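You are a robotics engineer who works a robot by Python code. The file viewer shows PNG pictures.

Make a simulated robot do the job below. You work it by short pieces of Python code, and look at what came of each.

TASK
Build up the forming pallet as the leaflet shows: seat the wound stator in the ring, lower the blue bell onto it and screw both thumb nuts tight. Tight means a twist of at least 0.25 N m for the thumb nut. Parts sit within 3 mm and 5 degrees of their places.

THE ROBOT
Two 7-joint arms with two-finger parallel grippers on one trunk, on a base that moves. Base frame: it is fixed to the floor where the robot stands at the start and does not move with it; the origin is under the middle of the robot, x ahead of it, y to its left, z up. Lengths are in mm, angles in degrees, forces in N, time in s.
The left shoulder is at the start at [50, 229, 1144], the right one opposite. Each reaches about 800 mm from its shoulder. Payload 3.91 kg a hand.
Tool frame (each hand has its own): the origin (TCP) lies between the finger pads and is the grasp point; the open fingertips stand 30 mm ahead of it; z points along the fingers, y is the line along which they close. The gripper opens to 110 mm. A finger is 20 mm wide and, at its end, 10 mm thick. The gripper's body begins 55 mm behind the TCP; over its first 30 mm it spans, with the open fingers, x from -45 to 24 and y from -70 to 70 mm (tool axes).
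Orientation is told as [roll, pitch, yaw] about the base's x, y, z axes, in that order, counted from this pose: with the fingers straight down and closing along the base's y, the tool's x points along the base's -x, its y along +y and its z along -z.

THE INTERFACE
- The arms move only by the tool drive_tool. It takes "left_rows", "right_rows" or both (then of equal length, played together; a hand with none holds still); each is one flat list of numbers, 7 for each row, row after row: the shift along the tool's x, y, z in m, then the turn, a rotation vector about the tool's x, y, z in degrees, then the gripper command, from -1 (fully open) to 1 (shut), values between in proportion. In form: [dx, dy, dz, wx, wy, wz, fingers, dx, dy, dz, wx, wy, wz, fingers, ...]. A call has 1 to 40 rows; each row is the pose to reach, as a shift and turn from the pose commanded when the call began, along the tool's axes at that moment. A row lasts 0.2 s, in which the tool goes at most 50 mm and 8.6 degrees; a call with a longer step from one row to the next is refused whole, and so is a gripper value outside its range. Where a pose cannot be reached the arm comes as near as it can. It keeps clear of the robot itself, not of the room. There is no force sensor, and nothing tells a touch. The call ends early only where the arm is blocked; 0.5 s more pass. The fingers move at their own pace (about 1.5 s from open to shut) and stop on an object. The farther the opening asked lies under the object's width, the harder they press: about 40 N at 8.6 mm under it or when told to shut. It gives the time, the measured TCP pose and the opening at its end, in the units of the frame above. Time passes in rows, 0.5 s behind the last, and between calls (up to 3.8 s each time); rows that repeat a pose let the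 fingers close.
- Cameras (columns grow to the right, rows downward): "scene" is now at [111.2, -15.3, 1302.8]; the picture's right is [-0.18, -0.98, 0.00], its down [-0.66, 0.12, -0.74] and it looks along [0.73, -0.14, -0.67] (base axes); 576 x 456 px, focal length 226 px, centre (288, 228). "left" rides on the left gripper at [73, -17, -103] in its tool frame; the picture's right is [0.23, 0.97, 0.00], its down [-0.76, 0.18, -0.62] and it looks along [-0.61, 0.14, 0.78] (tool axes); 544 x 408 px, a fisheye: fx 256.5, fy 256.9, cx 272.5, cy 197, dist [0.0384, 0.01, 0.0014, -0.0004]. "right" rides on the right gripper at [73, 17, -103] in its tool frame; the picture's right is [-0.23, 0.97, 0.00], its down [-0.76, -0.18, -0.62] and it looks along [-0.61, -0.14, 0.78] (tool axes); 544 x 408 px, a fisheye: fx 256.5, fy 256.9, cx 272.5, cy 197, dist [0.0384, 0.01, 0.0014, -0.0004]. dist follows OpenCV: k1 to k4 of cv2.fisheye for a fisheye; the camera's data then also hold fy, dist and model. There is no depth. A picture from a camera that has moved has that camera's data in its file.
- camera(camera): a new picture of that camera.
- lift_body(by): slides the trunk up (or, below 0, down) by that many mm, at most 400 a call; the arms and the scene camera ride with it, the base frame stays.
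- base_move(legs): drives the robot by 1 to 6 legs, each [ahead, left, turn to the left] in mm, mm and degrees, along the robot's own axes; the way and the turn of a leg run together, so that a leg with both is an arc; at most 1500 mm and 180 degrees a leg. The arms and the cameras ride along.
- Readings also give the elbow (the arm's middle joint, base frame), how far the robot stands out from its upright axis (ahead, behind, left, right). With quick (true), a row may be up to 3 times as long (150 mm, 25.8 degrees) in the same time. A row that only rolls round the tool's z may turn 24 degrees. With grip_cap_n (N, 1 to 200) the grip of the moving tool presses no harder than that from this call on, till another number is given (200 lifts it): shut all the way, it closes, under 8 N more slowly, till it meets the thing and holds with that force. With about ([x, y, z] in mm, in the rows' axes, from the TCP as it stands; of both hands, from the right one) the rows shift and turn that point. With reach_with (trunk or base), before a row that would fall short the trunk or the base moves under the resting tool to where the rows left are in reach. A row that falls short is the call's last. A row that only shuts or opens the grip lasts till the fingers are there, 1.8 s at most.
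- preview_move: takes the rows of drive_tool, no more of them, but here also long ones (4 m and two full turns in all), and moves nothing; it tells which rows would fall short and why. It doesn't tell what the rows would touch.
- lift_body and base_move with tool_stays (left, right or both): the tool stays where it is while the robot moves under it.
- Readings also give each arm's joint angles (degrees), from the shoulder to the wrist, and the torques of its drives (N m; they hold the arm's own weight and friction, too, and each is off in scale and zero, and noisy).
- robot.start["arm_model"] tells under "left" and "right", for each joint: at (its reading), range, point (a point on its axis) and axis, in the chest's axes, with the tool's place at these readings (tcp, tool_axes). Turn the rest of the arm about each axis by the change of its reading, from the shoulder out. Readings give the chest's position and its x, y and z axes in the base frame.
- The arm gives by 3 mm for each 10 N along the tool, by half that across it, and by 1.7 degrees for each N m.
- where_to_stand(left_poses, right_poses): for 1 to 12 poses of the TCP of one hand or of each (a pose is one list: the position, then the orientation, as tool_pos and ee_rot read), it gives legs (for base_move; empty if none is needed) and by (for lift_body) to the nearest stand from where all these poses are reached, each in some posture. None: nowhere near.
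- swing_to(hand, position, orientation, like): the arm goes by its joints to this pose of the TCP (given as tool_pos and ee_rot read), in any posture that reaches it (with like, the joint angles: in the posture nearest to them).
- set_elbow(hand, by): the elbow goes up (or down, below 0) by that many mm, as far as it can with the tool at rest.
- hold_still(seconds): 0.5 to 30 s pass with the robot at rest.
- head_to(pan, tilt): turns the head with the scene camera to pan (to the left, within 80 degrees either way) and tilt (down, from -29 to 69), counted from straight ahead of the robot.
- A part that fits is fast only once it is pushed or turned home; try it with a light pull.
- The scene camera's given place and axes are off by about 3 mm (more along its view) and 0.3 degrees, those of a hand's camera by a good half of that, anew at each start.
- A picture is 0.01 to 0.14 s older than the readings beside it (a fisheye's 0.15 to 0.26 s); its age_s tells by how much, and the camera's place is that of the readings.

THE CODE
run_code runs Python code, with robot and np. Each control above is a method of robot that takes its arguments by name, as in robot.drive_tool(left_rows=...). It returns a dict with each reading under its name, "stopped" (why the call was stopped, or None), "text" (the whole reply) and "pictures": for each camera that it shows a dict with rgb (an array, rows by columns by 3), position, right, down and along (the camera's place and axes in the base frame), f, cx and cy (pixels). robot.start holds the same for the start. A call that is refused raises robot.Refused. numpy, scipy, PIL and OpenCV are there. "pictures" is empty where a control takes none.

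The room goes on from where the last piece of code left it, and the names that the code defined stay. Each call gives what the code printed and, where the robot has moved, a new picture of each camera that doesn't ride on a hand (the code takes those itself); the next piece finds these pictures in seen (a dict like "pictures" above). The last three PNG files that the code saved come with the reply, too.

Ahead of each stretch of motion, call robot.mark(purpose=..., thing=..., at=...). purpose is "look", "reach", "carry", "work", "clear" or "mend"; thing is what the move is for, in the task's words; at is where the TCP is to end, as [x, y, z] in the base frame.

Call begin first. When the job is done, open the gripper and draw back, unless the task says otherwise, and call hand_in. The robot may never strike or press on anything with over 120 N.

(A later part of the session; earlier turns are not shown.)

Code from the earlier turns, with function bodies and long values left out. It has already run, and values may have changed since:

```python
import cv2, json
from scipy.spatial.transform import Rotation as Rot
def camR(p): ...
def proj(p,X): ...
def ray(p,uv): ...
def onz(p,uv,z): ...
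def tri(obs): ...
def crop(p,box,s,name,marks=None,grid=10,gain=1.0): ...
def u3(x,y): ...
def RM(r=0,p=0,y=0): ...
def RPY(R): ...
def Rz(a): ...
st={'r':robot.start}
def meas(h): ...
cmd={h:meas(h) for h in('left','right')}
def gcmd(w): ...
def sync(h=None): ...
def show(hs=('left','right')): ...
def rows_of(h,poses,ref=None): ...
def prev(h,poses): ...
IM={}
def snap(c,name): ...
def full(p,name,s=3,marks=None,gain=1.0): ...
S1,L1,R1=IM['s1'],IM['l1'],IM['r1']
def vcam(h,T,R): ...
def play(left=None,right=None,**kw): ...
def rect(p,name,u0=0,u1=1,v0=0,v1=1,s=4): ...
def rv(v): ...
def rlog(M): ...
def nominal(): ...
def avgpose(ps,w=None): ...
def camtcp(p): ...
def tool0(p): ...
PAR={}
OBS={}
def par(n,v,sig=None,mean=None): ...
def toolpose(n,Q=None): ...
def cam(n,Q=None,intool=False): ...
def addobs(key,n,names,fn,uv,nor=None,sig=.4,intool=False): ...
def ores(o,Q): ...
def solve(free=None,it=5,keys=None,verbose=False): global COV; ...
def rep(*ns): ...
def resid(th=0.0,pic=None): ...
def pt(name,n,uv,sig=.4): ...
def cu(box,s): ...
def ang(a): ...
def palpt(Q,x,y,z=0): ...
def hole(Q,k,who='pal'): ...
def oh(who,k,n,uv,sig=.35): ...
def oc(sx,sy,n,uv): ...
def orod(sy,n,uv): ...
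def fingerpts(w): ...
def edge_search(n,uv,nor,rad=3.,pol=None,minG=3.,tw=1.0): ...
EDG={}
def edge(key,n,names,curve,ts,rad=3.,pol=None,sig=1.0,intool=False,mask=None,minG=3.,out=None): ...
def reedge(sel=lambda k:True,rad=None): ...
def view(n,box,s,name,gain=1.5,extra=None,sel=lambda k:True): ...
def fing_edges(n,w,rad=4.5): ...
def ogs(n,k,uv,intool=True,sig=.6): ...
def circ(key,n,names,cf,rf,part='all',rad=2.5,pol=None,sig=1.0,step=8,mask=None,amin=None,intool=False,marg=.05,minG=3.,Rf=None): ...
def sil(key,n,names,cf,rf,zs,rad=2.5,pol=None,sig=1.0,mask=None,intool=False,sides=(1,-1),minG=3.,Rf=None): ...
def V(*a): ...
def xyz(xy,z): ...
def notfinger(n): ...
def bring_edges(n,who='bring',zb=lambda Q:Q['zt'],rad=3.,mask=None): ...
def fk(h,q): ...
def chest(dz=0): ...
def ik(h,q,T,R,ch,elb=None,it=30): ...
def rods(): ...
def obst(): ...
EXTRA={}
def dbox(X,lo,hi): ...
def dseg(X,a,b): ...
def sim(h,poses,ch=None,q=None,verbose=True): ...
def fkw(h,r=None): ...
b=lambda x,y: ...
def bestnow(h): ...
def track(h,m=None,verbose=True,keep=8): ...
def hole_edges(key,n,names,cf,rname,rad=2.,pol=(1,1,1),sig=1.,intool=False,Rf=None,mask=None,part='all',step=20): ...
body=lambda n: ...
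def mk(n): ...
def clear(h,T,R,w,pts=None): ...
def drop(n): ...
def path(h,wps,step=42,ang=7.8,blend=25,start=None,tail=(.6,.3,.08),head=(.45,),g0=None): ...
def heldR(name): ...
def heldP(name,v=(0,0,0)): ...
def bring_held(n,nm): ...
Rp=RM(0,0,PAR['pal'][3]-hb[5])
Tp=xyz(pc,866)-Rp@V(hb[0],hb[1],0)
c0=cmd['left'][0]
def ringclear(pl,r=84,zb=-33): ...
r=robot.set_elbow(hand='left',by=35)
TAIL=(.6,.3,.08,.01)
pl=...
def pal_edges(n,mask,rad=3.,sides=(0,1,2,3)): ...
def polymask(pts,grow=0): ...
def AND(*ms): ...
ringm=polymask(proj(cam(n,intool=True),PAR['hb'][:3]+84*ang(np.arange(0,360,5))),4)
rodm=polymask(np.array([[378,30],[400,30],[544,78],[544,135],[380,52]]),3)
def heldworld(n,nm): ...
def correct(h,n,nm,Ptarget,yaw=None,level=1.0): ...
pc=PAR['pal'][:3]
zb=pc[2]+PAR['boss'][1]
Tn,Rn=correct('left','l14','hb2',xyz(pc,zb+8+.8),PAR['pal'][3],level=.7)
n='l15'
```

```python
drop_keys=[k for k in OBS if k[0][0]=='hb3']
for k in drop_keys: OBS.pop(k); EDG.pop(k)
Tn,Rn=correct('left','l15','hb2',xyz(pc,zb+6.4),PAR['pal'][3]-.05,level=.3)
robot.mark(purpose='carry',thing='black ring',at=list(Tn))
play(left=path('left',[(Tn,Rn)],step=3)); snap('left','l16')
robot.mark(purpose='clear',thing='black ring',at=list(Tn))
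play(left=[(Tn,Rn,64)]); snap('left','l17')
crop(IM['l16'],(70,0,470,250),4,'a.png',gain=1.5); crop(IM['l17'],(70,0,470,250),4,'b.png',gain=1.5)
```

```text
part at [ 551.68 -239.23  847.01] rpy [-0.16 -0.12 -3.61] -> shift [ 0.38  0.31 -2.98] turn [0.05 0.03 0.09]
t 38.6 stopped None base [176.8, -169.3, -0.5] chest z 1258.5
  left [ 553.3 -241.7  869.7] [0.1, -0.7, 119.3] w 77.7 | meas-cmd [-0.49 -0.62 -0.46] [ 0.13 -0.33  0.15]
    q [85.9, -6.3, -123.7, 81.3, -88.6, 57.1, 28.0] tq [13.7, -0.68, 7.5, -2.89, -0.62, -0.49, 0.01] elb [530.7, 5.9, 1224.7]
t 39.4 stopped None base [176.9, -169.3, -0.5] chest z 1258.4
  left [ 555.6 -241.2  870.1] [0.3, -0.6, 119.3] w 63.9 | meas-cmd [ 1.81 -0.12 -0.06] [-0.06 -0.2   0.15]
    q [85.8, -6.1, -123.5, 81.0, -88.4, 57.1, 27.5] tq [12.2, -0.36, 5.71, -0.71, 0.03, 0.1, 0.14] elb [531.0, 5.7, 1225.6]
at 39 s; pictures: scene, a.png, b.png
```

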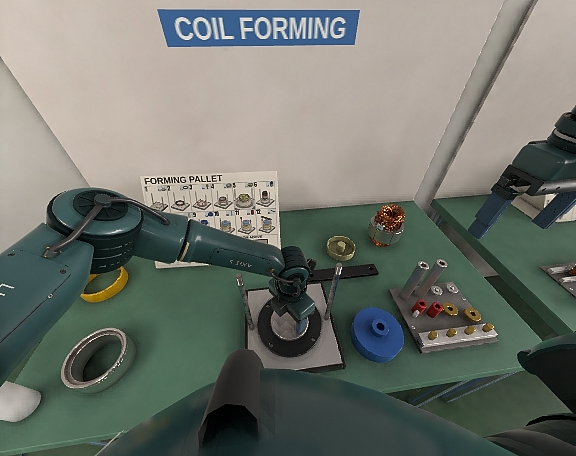

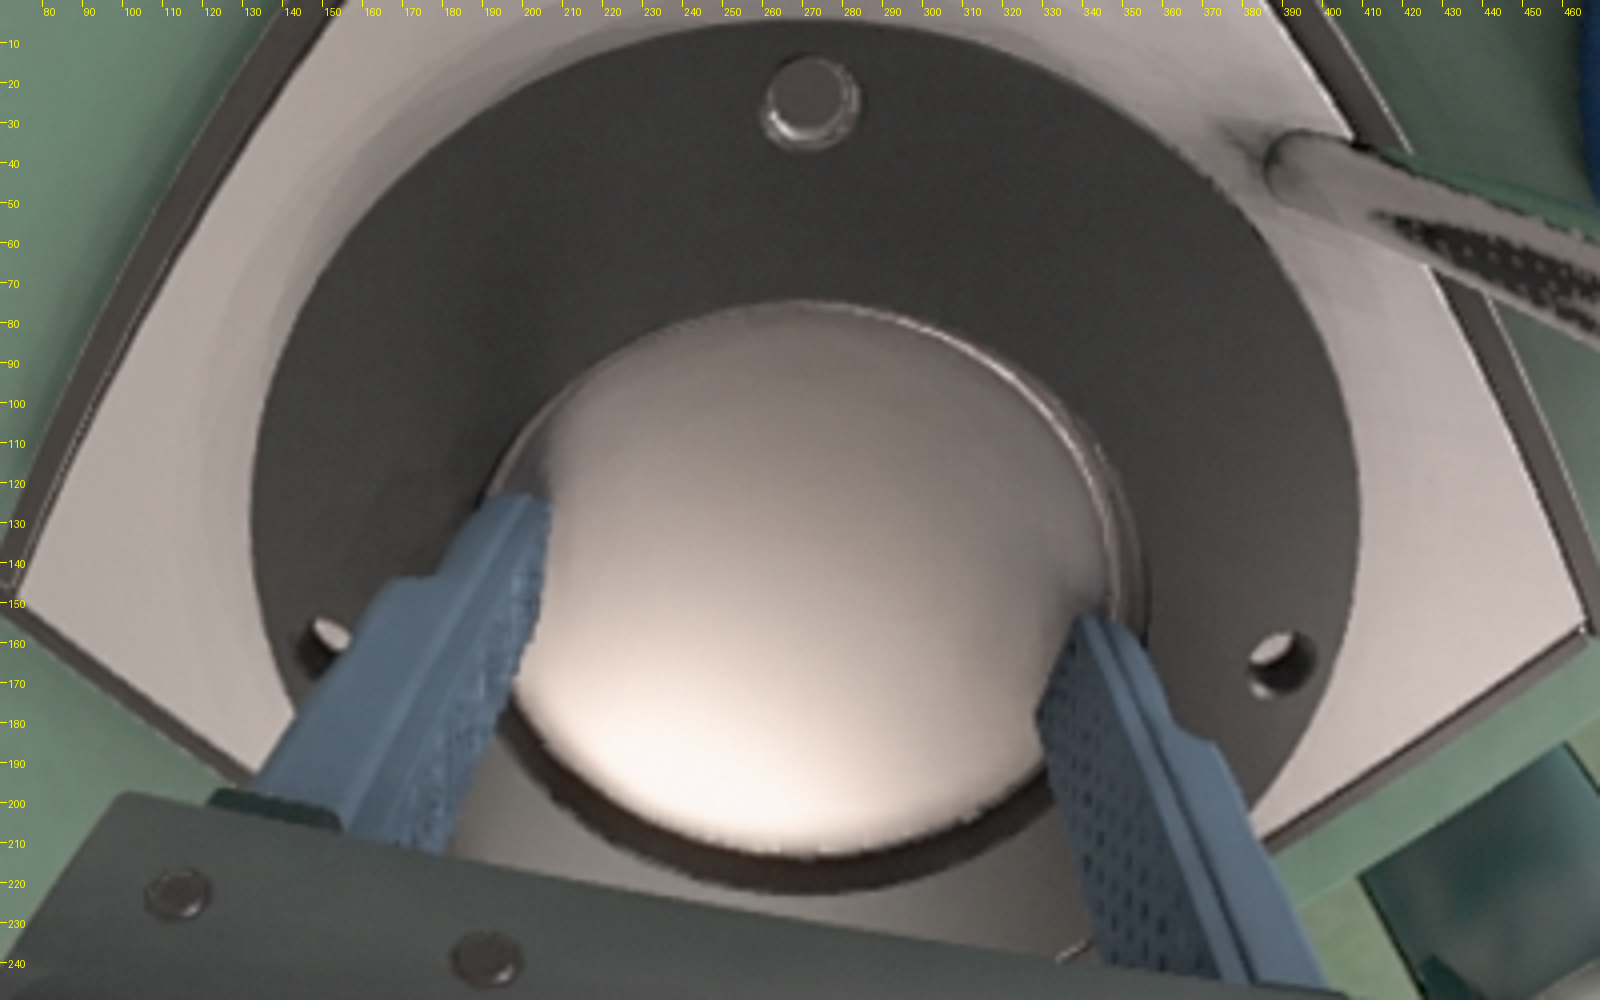

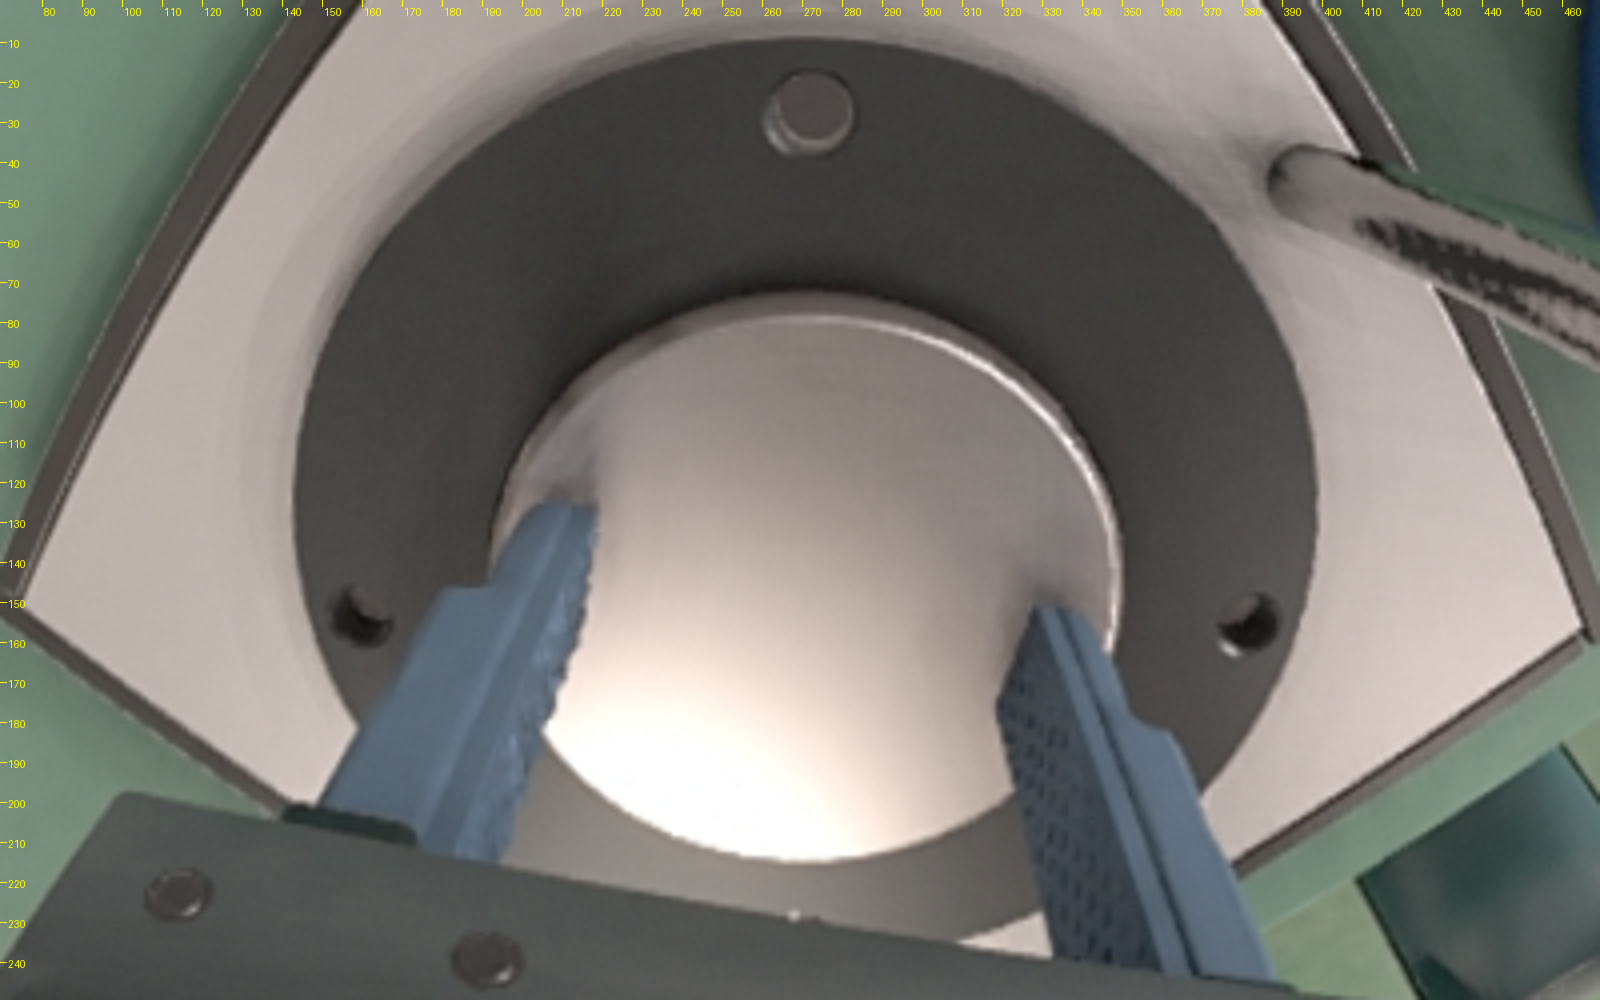

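```python
n='l17'; par('bringP',[pc[0],pc[1],pc[2]+9,PAR['pal'][3]],[5,5,10,5])
circ(('bringP','ot'),n,['bringP','brd'],lambda Q:Q['bringP'][:3],lambda Q:Q['brd'][0],'all',5,pol=[1,1,1],mask=mk(n),step=5)
pal_edges(n,AND(mk(n),ringm,polymask(np.array([[378,20],[420,20],[544,78],[544,150],[380,62]]),3)))
solve(['bringP','n_l17']); reedge(lambda k:k[1]==n,2); solve(['bringP','n_l17']); rep('bringP','pal','n_l17'); resid(0,n)
view(n,(245,0,300,50),20,'a.png',gain=1.8)
snap('right','r5'); crop(IM['r5'],(380,0,500,140),10,'b.png',gain=1.4)
crop(L1,(440,75,544,165),10,'c.png',gain=1.3)
```

```text
bringP [ 552.47 -238.35  832.97   -3.47] +- [0.2  0.3  0.38 5.  ]
pal [ 552.07 -238.92  822.72   -3.47] +- None
n_l17 [-0.14 -0.62  0.45 -0.06  0.04  0.01] +- [0.18 0.27 0.2  0.07 0.07 0.07]
(('bringP', 'ot'), 'l17') rms 0.22 med 0.02 n 44
(('pal', 'e', 0), 'l17') rms 0.15 med 0.03 n 21
(('pal', 'e', 1), 'l17') rms 0.16 med -0.10 n 11
(('pal', 'e', 2), 'l17') rms 0.25 med 0.23 n 13
(('pal', 'e', 3), 'l17') rms 1.11 med 1.11 n 11
at 39 s; pictures: a.png, b.png, c.png
```

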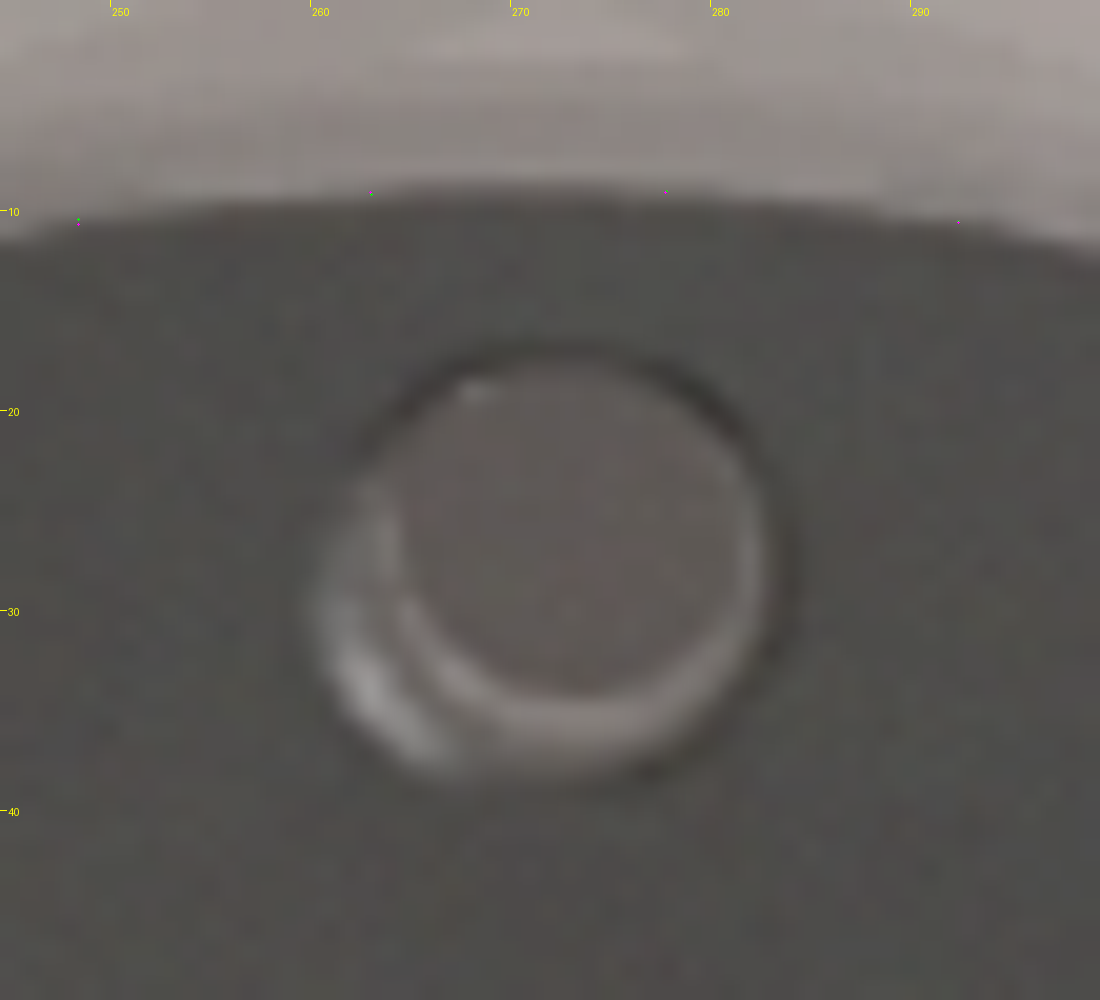

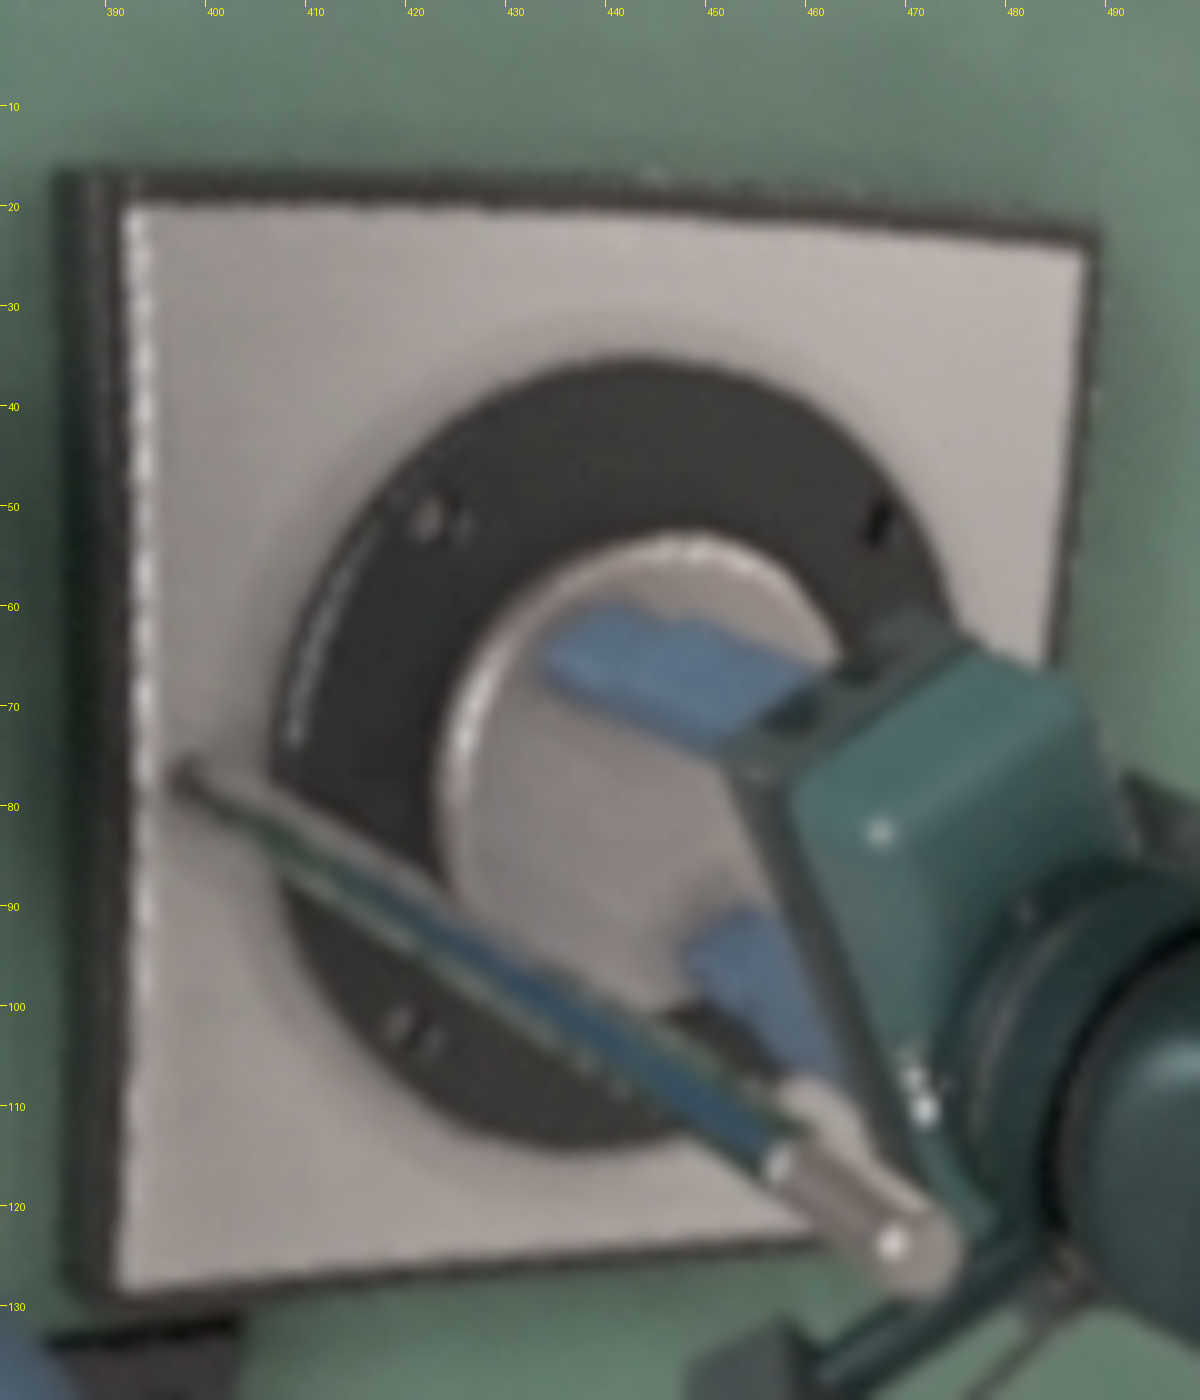

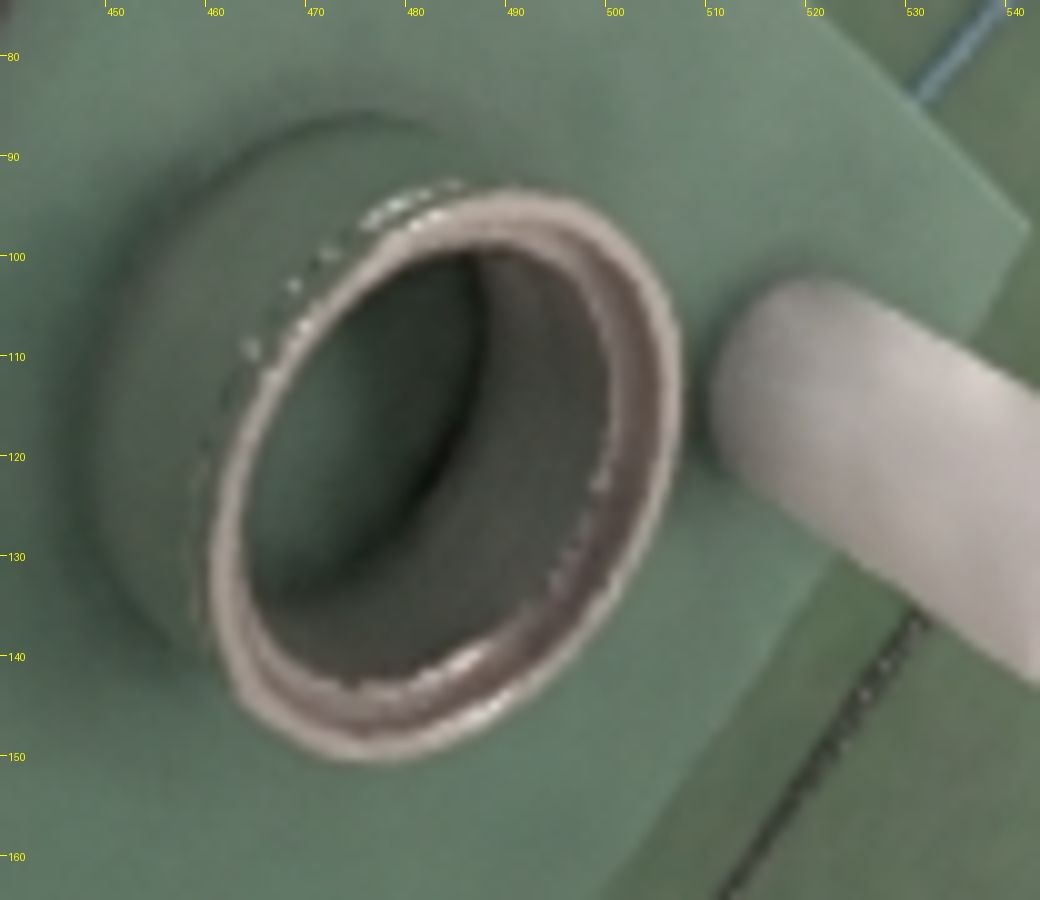

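```python
a=cu((130,20),8); b=cu((390,215),10)
T_={'pin0':(a(1065,316),b(692,960),u3(799,147)),'pin1':(a(761,378),b(906,934),u3(711,164)),'pin2':(a(476,447),b(1120,903),u3(628,185)),'pin3':(a(220,522),b(1331,878),u3(549,207)),
'nut0':(a(612,752),b(836,699),u3(661,279)),'nut1':(a(333,709),b(1098,756),u3(577,265)),'slv0':(a(1073,773),b(514,636),u3(800,280)),'slv1':(a(851,745),b(699,661),u3(735,271)),
'tube0':(a(1210,1350),b(553,169),u3(838,427)),'tube1':(a(864,1401),b(763,150),u3(741,443)),'wsh0':(a(701,1022),b(664,508),u3(686,363)),'wsh1':(a(478,1068),b(839,487),u3(615,377))}
for k,(u1,u2,u3_) in T_.items():
    X,_=tri([(cam('r1'),u1),(cam('s1'),u2)]); par(k,X); pt(k,'r1',u1,.5); pt(k,'s1',u2,.6); pt(k,'r2',u3_,.6)
solve(list(T_)); rep(*T_)
print('peg top',tri([(cam('r1'),a(1135,655)),(cam('s1'),b(463,735))]))
print('block corner',tri([(cam('r1'),a(1232,355)),(cam('s1'),b(480,963))]),tri([(cam('r1'),a(1202,180)),(cam('s1'),b(548,1118))]),tri([(cam('r1'),a(122,462)),(cam('s1'),b(1408,975))]))
print('tray corner',tri([(cam('r1'),a(1355,1012)),(cam('s1'),b(122,510))]),tri([(cam('r1'),a(420,1168)),(cam('s1'),b(838,432))]))
# steel ring
c_=cu((440,75),10); X,_=tri([(cam('l1'),c_(447,476)),(cam('s1'),cu((10,225),9)(437,1015))]); print(X)
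par('sr',[X[0],X[1],850]); par('srd',[62,55,50,7,64])
for n in('l1','s1','s0','s2','l0'):
    circ(('sr','ot'),n,['sr','srd'],lambda Q:Q['sr'],lambda Q:Q['srd'][0],'away',4,pol=[-1,-.6,-.8],mask=mk(n) if n[0]=='l' else None)
solve(['sr','srd']); reedge(lambda k:k[0][0]=='sr',2.5); solve(['sr','srd']); rep('sr','srd')
def cyl(c,r,z,step=6): return xyz(c,z)+r*ang(np.arange(0,360,step))
s=PAR['sr']; ex=np.vstack([cyl(s,56,s[2]),cyl(s,50,s[2]-7),cyl(s,50,800),cyl(s,64,800)])
view('l1',(440,75,544,165),10,'a.png',extra=ex); view('s1',(10,295,125,385),10,'b.png',extra=ex)
```

```text
pin0 [ 446.07 -577.21  856.1 ] +- [0.59 0.6  2.49]
pin1 [ 442.83 -626.35  855.31] +- [0.61 0.91 2.82]
pin2 [ 439.59 -674.9   856.33] +- [0.59 1.38 3.29]
pin3 [ 437.11 -726.18  850.32] +- [0.77 2.34 4.64]
nut0 [ 504.39 -680.92  830.3 ] +- [0.95 1.38 2.97]
nut1 [ 479.82 -730.07  830.15] +- [0.86 1.88 3.38]
slv0 [ 522.57 -595.83  853.42] +- [0.93 0.72 2.3 ]
slv1 [ 507.1  -630.83  855.97] +- [0.88 0.91 2.4 ]
tube0 [ 569.63 -585.15  961.97] +- [1.06 0.6  1.54]
tube1 [ 566.59 -634.53  962.17] +- [1.12 0.83 1.66]
wsh0 [ 563.8  -684.53  828.14] +- [1.34 1.39 2.96]
wsh1 [ 560.35 -733.45  829.35] +- [1.39 1.94 3.2 ]
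peg top (array([ 509.96, -582.  ,  834.9 ]), [array([-0.1, -0.3]), array([-0.1, -0.2])])
block corner (array([ 462.39, -553.83,  827.34]), [array([-0.4, -0.7]), array([-0.4, -0.5])]) (array([ 432.42, -552.02,  817.83]), [array([-0.5, -0.9]), array([-0.6, -0.6])]) (array([ 421.1 , -752.31,  826.81]), [array([-0.5, -0.6]), array([-0.7, -0.4])])
tray corner (array([ 600.82, -557.94,  811.69]), [array([-0.2, -0.5]), array([-0.2, -0.3])]) (array([ 584.48, -762.61,  816.96]), [array([-0.3, -0.6]), array([-0.3, -0.4])])
[550.5  225.07 838.83]
sr [550.55 214.34 851.23] +- [0.63 0.9  1.19]
srd [62.62 55.   50.    7.   64.  ] +- [ 0.45 50.   50.   50.   50.  ]
at 39 s; pictures: a.png, b.png
```

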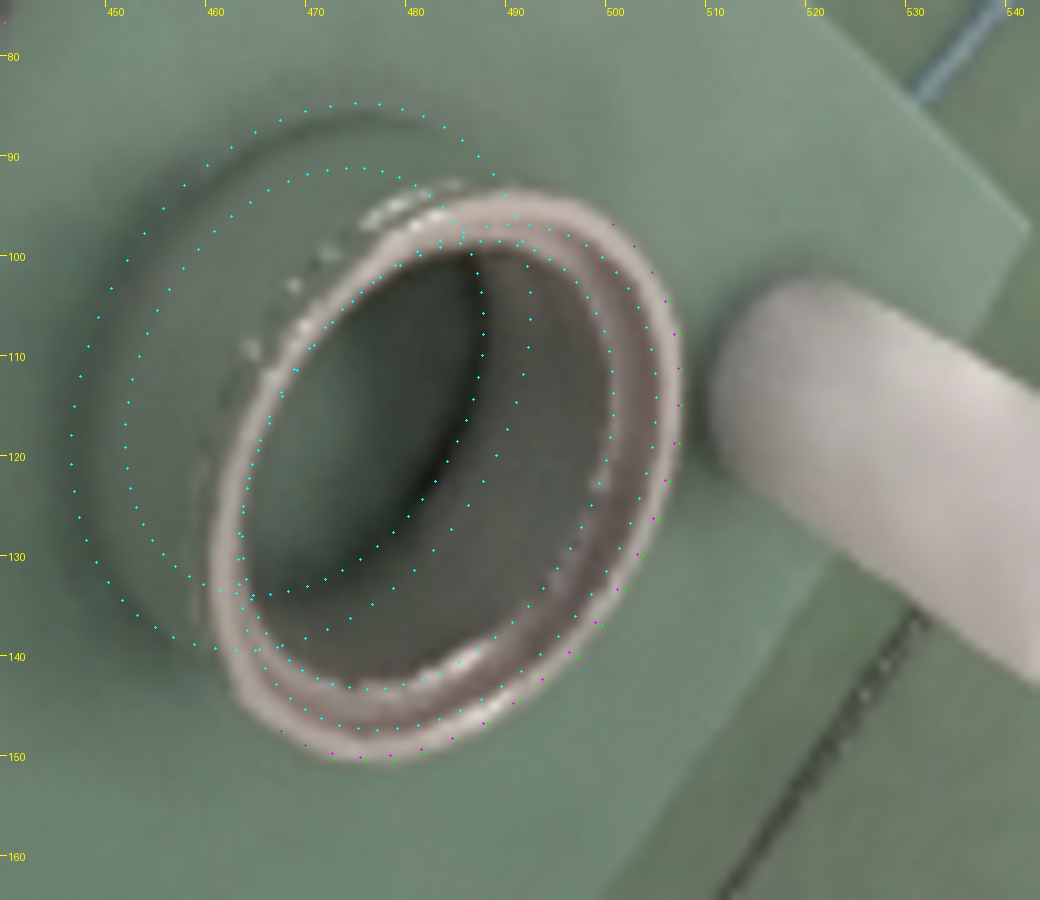

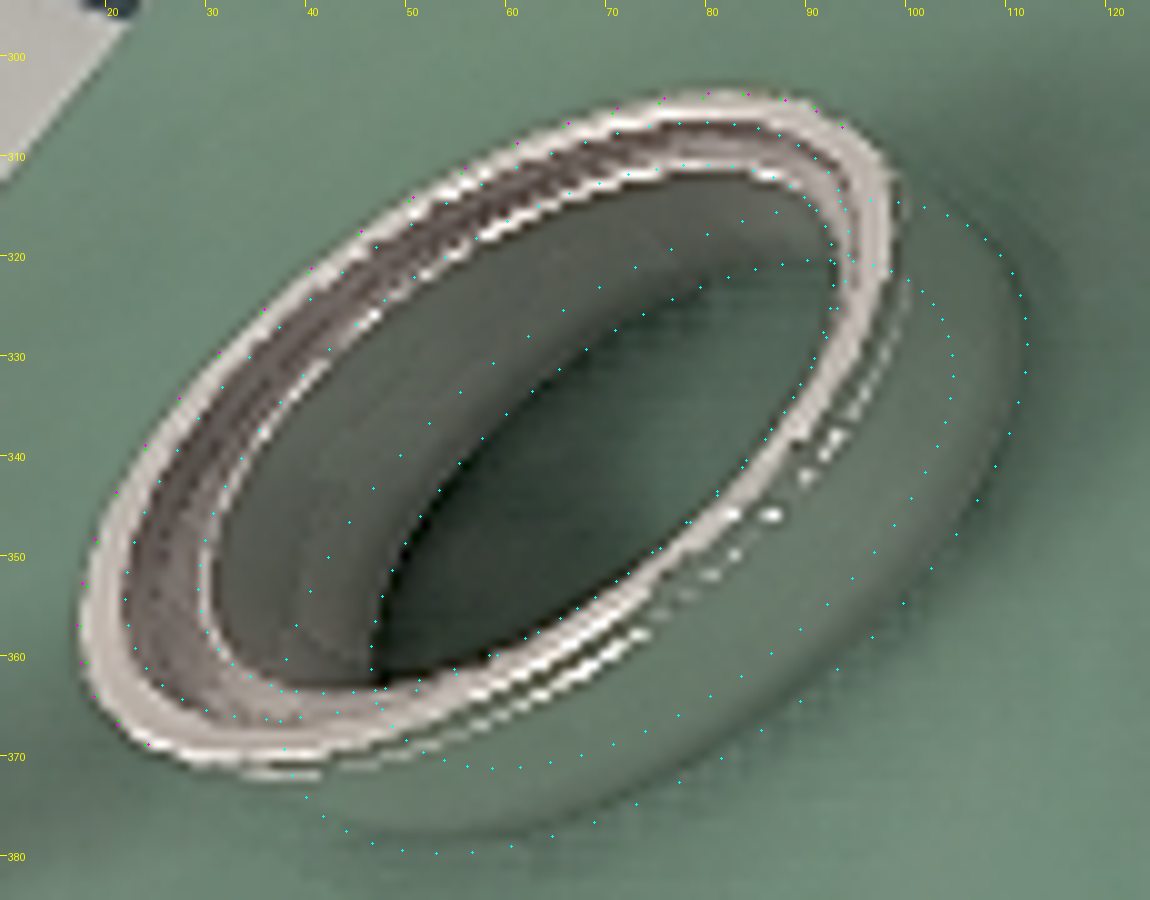

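```python
for k in(0,1): EXTRA['tube%d'%k]=(PAR['tube%d'%k][0],PAR['tube%d'%k][1],812,952,11)
EXTRA['bell']=(484,-451,830,840,22)
print(st['r']['right_joint angles'],st['r']['right_elbow'],st['r']['chest position'])
def pincycle(q,order,yaws,pyaw,start):
    for i,(k,yw) in enumerate(zip(order,yaws)):
        Pk=xyz(PAR['pin%d'%i],868); Hk=xyz(hole(PAR,k),864)
        pl=path('right',[(Pk+V(0,0,70),RM(0,0,pyaw[i])),(Pk,None)],start=start,g0=26) if i==0 else path('right',[(xyz(start[0],1030),None),(Pk+V(0,60,130),RM(0,0,pyaw[i])),(Pk+V(0,0,50),None),(Pk,None)],start=start,blend=40,g0=26)
        q=sim('right',pl,q=q)
        pl=path('right',[(Pk+V(0,0,60),None),(xyz(Hk*.5+Pk*.5,1035),None),(xyz(Hk,1035),RM(0,0,yw)),(Hk,None)],start=pl[-1][:2],blend=40,g0=13); q=sim('right',pl,q=q); start=pl[-1][:2]
    return q
T0=xyz(PAR['pin0'],960); R_=RM(0,0,-70)
q=sim('right',path('right',[(T0,R_)]))
for e in(1150,1200,1250,1300,1350):
    for qs in([85,40,-120,110,-105,58,-20],):
        q3,err,pts=ik('right',qs,T0,R_,chest(),elb=e,it=200); print(e,np.round(q3),round(err,1),pts[3])
q3,err,pts=ik('right',[85,40,-120,110,-105,58,-20],T0,R_,chest(),elb=1300,it=200)
pincycle(q3,[2,0,3,1],[-46,-78,-140,-172],[-70,-80,-110,-120],(T0,R_))
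```

```text
[47.7, 89.8, -20.4, 120.6, -75.4, 113.4, -146.3] [234.7, -705.0, 1265.3] [173.8, -168.9, 1258.4]
right 12 rows; err 0.0 q [  27.   99.  -56.  127. -102.   63.  -76.] limit margins [93. 43. 91. 14. 62.  6. 28.] elbow [ 215. -707. 1291.] {'body': 62, 'wrist': 121, 'cam': 164, 'fing': 46, 'fore': 190, 'upper': 329}
1150 [ 144.  114. -147.  128. -113.   92.  -86.] 54.2 [ 162.59 -684.61 1153.24]
1200 [ 130.  105. -147.  127. -109.   82.  -82.] 3.9 [ 176.34 -700.11 1200.29]
1250 [  91.   98. -114.  127. -105.   72.  -79.] 0.0 [ 194.35 -707.67 1249.98]
1300 [  18.  100.  -48.  127. -101.   61.  -76.] 0.0 [ 219.6  -706.22 1299.83]
1350 [-10. 110. -27. 127. -97.  49. -74.] 0.0 [ 254.01 -693.45 1349.95]
right 5 rows; err 0.0 q [  13.   87.  -53.  118. -114.   56.  -74.] limit margins [79. 49. 94. 18. 50. 55. 97.] elbow [ 238. -707. 1231.] {'body': 31, 'wrist': 72, 'cam': 110, 'fing': 81, 'fore': 119, 'upper': 329}
right 16 rows; err 0.0 q [  36.   36.  -70.  115. -134.   93.  -64.] limit margins [79. 53. 77.  6. 30.  0. 98.] elbow [ 380. -565. 1050.] {'body': 21, 'wrist': 20, 'cam': 77, 'fing': 30, 'fore': 27, 'upper': 135}
right 17 rows; err 0.0 q [  10.   92.  -53.  112. -107.   50.  -74.] limit margins [76. 43. 78.  6. 31.  0. 98.] elbow [ 232. -709. 1256.] {'body': 17, 'wrist': 20, 'cam': 77, 'fing': 28, 'fore': 29, 'upper': 134}
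right 20 rows; err 0.0 q [  48.   12.  -70.   83. -132.   92.  -40.] limit margins [77. 35. 77. 14. 32.  0. 98.] elbow [ 454. -448. 1058.] {'body': 29, 'wrist': 20, 'cam': 21, 'fing': -1, 'fore': -14, 'upper': 77}
right 21 rows; err 0.0 q [  9.  95. -53. 105. -98.  45. -56.] limit margins [ 75.  36.  78.  13.  33.   1. 116.] elbow [ 229. -709. 1270.] {'body': 12, 'wrist': 20, 'cam': 21, 'fing': 3, 'fore': -12, 'upper': 77}
right 19 rows; err 0.0 q [  41.   28.  -61.   95. -132.   93.   14.] limit margins [ 75.  44.  86.  18.  32.   0. 116.] elbow [ 412. -528. 1050.] {'body': 21, 'wrist': 20, 'cam': 65, 'fing': 8, 'fore': -23, 'upper': 125}
right 20 rows; err 0.0 q [ 12.  95. -58.  95. -88.  44. -59.] limit margins [ 78.  35.  87.  18.  33.   0. 112.] elbow [ 227. -709. 1272.] {'body': 16, 'wrist': 20, 'cam': 51, 'fing': -3, 'fore': -16, 'upper': 125}
right 22 rows; err 0.0 q [  45.   18.  -80.  104. -133.   94.   72.] limit margins [79. 39. 67.  6. 31.  0. 91.] elbow [ 435. -476. 1047.] {'body': 29, 'wrist': 20, 'cam': 20, 'fing': 36, 'fore': 33, 'upper': 93}
at 39 s; pictures: none, as the robot has not moved
```

```python
def pincycle(q,order,yaws,pyaw,start,ch=None):
    for i,(k,yw) in enumerate(zip(order,yaws)):
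        Pk=xyz(PAR['pin%d'%i],868); Hk=xyz(hole(PAR,k),864); side=1 if k in(0,3) else -1
        mid=xyz(palpt(PAR,side*65,-105),1035)
        pl=path('right',[(Pk+V(0,0,70),RM(0,0,pyaw[i])),(Pk,None)],start=start,g0=26) if i==0 else path('right',[(xyz(start[0],1035),None),(pm,None),(Pk+V(10,60,130),RM(0,0,pyaw[i])),(Pk+V(0,0,50),None),(Pk,None)],start=start,blend=40,g0=26)
        q=sim('right',pl,q=q,ch=ch)
        pl=path('right',[(Pk+V(0,0,60),None),(V(500,-480,1035),None),(mid,RM(0,0,(yw+pyaw[i])/2)),(xyz(Hk,1035),RM(0,0,yw)),(Hk,None)],start=pl[-1][:2],blend=40,g0=13); q=sim('right',pl,q=q,ch=ch); start=pl[-1][:2]; pm=mid
    return q
for e in(1250,1225):
    q3,err,pts=ik('right',[85,40,-120,110,-105,58,-20],T0,R_,chest(),elb=e,it=200); print(np.round(q3))
    pincycle(q3,[2,0,3,1],[-46,-78,-140,-172],[-70,-80,-110,-120],(T0,R_))
ch=(V(174,-320,1258.4),chest()[1]); print('base right')
q3,err,pts=ik('right',[85,40,-120,110,-105,58,-20],T0,R_,ch,elb=1270,it=200); print(np.round(q3))
pincycle(q3,[2,0,3,1],[-46,-78,-140,-172],[-70,-80,-110,-120],(T0,R_),ch)
```

```text
[  91.   98. -114.  127. -105.   72.  -79.]
right 5 rows; err 0.0 q [  82.   87. -125.  118. -113.   53.  -72.] limit margins [81. 51. 22. 18. 51. 47. 94.] elbow [ 248. -708. 1243.] {'body': 31, 'wrist': 72, 'cam': 110, 'fing': 81, 'fore': 119, 'upper': 329}
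right 17 rows; err 0.0 q [  77.   33. -117.  115. -117.   65.  -44.] limit margins [71. 53. 24.  9. 47. 33. 96.] elbow [ 480. -556. 1188.] {'body': 21, 'wrist': 20, 'cam': 77, 'fing': 33, 'fore': 19, 'upper': 188}
right 17 rows; err 0.0 q [  87.   92. -128.  112. -108.   52.  -75.] limit margins [72. 48. 19.  6. 49. 35. 95.] elbow [ 223. -709. 1246.] {'body': 21, 'wrist': 20, 'cam': 77, 'fing': 31, 'fore': 27, 'upper': 197}
right 20 rows; err 0.0 q [  79.   11. -114.   83.  -99.   63.  -26.] limit margins [68. 34. 21. 14. 57. 34. 95.] elbow [ 522. -443. 1191.] {'body': 29, 'wrist': 20, 'cam': 21, 'fing': 25, 'fore': 33, 'upper': 115}
right 21 rows; err 0.0 q [  93.   95. -132.  105. -102.   52.  -57.] limit margins [ 69.  35.  15.  18.  62.  35. 113.] elbow [ 206. -708. 1244.] {'body': 28, 'wrist': 20, 'cam': 21, 'fing': 23, 'fore': 36, 'upper': 127}
right 20 rows; err 0.0 q [  82.   28. -118.   95. -101.   60.   31.] limit margins [ 65.  45.  17.  14.  62.  35. 114.] elbow [ 499. -531. 1209.] {'body': 21, 'wrist': 20, 'cam': 65, 'fing': 26, 'fore': 9, 'upper': 192}
right 20 rows; err 0.0 q [ 100.   97. -137.   95.  -96.   53.  -60.] limit margins [ 64.  40.  10.  21.  64.  33. 112.] elbow [ 198. -708. 1240.] {'body': 21, 'wrist': 20, 'cam': 51, 'fing': 24, 'fore': 20, 'upper': 201}
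right 22 rows; err 0.0 q [  82.   11. -121.  104. -107.   61.   91.] limit margins [61. 34. 13.  8. 57. 35. 81.] elbow [ 525. -442. 1206.] {'body': 30, 'wrist': 20, 'cam': 20, 'fing': 38, 'fore': 33, 'upper': 126}
[ 116.  101. -137.  127. -107.   77.  -80.]
right 5 rows; err 0.0 q [ 103.   86. -147.  118. -113.   52.  -71.] limit margins [55. 48.  0. 18. 51. 42. 93.] elbow [ 254. -707. 1249.] {'body': 31, 'wrist': 72, 'cam': 110, 'fing': 81, 'fore': 119, 'upper': 329}
right 17 rows; err 0.0 q [  89.   26. -131.  115. -112.   54.  -38.] limit margins [51. 49.  2.  9. 52. 39. 96.] elbow [ 505. -526. 1238.] {'body': 21, 'wrist': 20, 'cam': 77, 'fing': 33, 'fore': 20, 'upper': 205}
right 17 rows; err 0.0 q [ 107.   93. -147.  112. -108.   54.  -75.] limit margins [45. 42.  0.  6. 54. 32. 92.] elbow [ 219. -708. 1241.] {'body': 21, 'wrist': 20, 'cam': 77, 'fing': 31, 'fore': 29, 'upper': 216}
right 20 rows; err 0.0 q [  87.    7. -125.   83.  -89.   54.  -26.] limit margins [51. 30.  3. 14. 56. 38. 94.] elbow [ 530. -422. 1228.] {'body': 29, 'wrist': 20, 'cam': 21, 'fing': 25, 'fore': 33, 'upper': 135}
right 21 rows; err 0.0 q [ 110.   98. -147.  105. -104.   55.  -58.] limit margins [ 46.  31.   0.  18.  57.  30. 111.] elbow [ 197. -707. 1232.] {'body': 28, 'wrist': 20, 'cam': 21, 'fing': 23, 'fore': 36, 'upper': 149}
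right 20 rows; err 0.0 q [  89.   24. -129.   95.  -94.   51.   32.] limit margins [ 51.  42.   4.  14.  59.  36. 113.] elbow [ 511. -511. 1242.] {'body': 21, 'wrist': 20, 'cam': 65, 'fing': 26, 'fore': 14, 'upper': 198}
right 20 rows; err 0.1 q [ 113.   99. -147.   95.  -98.   56.  -60.] limit margins [ 45.  36.   0.  21.  59.  27. 110.] elbow [ 190. -706. 1228.] {'body': 21, 'wrist': 20, 'cam': 51, 'fing': 24, 'fore': 25, 'upper': 209}
right 22 rows; err 0.0 q [  87.    7. -127.  104. -104.   55.   93.] limit margins [52. 30.  5.  8. 60. 35. 79.] elbow [ 530. -425. 1231.] {'body': 30, 'wrist': 20, 'cam': 20, 'fing': 38, 'fore': 33, 'upper': 138}
base right
[ 101.   69. -130.  139. -111.   68.  -37.]
right 5 rows; err 0.0 q [  87.   60. -134.  128. -125.   56.  -31.] limit margins [ 72.  80.  13.   6.  39.  49. 136.] elbow [ 385. -813. 1234.] {'body': 31, 'wrist': 72, 'cam': 110, 'fing': 81, 'fore': 119, 'upper': 313}
right 17 rows; err 0.0 q [  83.    1. -122.   98. -103.   60.  -32.] limit margins [ 64.  24.  13.   8.  41.  43. 138.] elbow [ 529. -543. 1210.] {'body': 21, 'wrist': 20, 'cam': 77, 'fing': 33, 'fore': 14, 'upper': 198}
right 17 rows; err 0.0 q [  91.   70. -139.  127. -123.   53.  -32.] limit margins [ 63.  25.   8.   3.  41.  43. 136.] elbow [ 339. -837. 1246.] {'body': 21, 'wrist': 20, 'cam': 77, 'fing': 31, 'fore': 24, 'upper': 208}
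right 20 rows; err 0.0 q [  77.  -18. -118.   52.  -85.   64.  -30.] limit margins [ 62.   5.   8.   8.  43.  40. 136.] elbow [ 503. -439. 1186.] {'body': 29, 'wrist': 20, 'cam': 21, 'fing': 25, 'fore': 33, 'upper': 112}
right 21 rows; err 0.0 q [  97.   79. -144.  124. -120.   52.  -15.] limit margins [ 58.   6.   3.   6.  44.  40. 143.] elbow [ 293. -852. 1252.] {'body': 28, 'wrist': 20, 'cam': 21, 'fing': 23, 'fore': 36, 'upper': 124}
right 20 rows; err 0.0 q [  85.   -0. -123.   78.  -88.   56.   38.] limit margins [ 59.  23.   3.   8.  46.  45. 133.] elbow [ 530. -535. 1219.] {'body': 21, 'wrist': 20, 'cam': 65, 'fing': 26, 'fore': 14, 'upper': 198}
right 20 rows; err 0.0 q [ 103.   88. -147.  119. -115.   53.  -21.] limit margins [ 50.  24.   0.   8.  49.  38. 133.] elbow [ 245. -859. 1247.] {'body': 21, 'wrist': 20, 'cam': 51, 'fing': 24, 'fore': 25, 'upper': 209}
right 22 rows; err 0.0 q [  84.  -19. -125.   76.  -87.   57.   88.] limit margins [57.  4.  2.  8. 50. 45. 83.] elbow [ 508. -435. 1218.] {'body': 30, 'wrist': 20, 'cam': 20, 'fing': 38, 'fore': 33, 'upper': 135}
at 39 s; pictures: none, as the robot has not moved
```

```python
EXTRA['mandrel']=(498,358,800,915,32)
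track('left')
sr=PAR['sr']; Th=xyz(sr,905)
pl=path('left',[(xyz(cmd['left'][0],1112),None,None),(V(560,-60,1112),RM(0,0,110)),(Th+V(0,-30,70),RM(0,0,100),66),(Th,None,None,25)],blend=60,tail=TAIL); sim('left',pl)
robot.mark(purpose='clear',thing='black ring',at=list(Th))
play(left=pl); track('left'); snap('left','l18'); snap('right','r6'); snap('scene','s9')
T0=xyz(PAR['pin0'],1010); R_=RM(0,0,-70)
for e in(1290,1270,1255):
    q3,err,pts=ik('right',[95,90,-120,125,-105,70,-75],T0,R_,chest(),elb=e,it=200); q4=sim('right',path('right',[(xyz(T0,868),None)],start=(T0,R_)),q=q3); print(e,np.round(q3),err)
view('l18',(70,0,470,260),4,'a.png',extra=np.vstack([cyl(s,62.3,s[2]),cyl(s,56,s[2]),cyl(s,50,s[2]-7),cyl(s,50,800)]))
crop(IM['r6'],(380,0,500,140),10,'b.png',gain=1.4)
```

```text
track left [ 0.67  0.04  0.09 -0.04 -0.06  0.07] resid [ 0.71  0.03 -0.02] [-0.03 -0.08  0.05]
left 23 rows; err 0.0 q [  97.   72. -130.  107.  -99.   58.  -43.] limit margins [ 57.  18.  17.  22.  65.  38. 129.] elbow [ 337.  350. 1258.] {'body': 38, 'wrist': 46, 'cam': 43, 'fing': 34, 'fore': 39, 'upper': 180}
t 44.1 stopped None base [176.8, -169.3, -0.5] chest z 1258.4
  left [549.6 214.4 905. ] [0.2, -0.2, 100.0] w 64.9 | meas-cmd [-0.95  0.06  0.  ] [0.16 0.23 0.  ]
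    q [90.9, 73.6, -122.5, 107.1, -100.0, 60.1, -43.5] tq [7.5, -0.39, 6.2, -0.11, -0.09, -0.06, 0.11] elb [334.4, 353.2, 1246.0]
track left [-0.58  0.09  0.17  0.06  0.09 -0.01] resid [-0.91  0.39 -0.11] [ 0.13  0.16 -0.04]
right 6 rows; err 0.0 q [  42.   88.  -83.  118. -114.   55.  -73.] limit margins [108.  47.  64.  15.  50.  45.  93.] elbow [ 242. -707. 1236.] {'body': 31, 'wrist': 72, 'cam': 110, 'fing': 46, 'fore': 119, 'upper': 329}
1290 [ 53. 101. -70. 130. -96.  73. -79.] 0.001260071957351834
right 6 rows; err 0.0 q [  61.   88. -103.  118. -114.   54.  -73.] limit margins [99. 47. 44. 15. 50. 41. 93.] elbow [ 245. -707. 1239.] {'body': 31, 'wrist': 72, 'cam': 110, 'fing': 46, 'fore': 119, 'upper': 329}
1270 [ 73. 101. -88. 130. -97.  77. -80.] 0.0004790853891706231
right 6 rows; err 0.0 q [  77.   88. -119.  118. -113.   54.  -72.] limit margins [83. 47. 28. 15. 51. 38. 92.] elbow [ 247. -707. 1242.] {'body': 31, 'wrist': 72, 'cam': 110, 'fing': 46, 'fore': 119, 'upper': 329}
1255 [  89.  101. -102.  130.  -98.   80.  -80.] 0.00013981635078038517
at 44 s; pictures: scene, a.png, b.png
```

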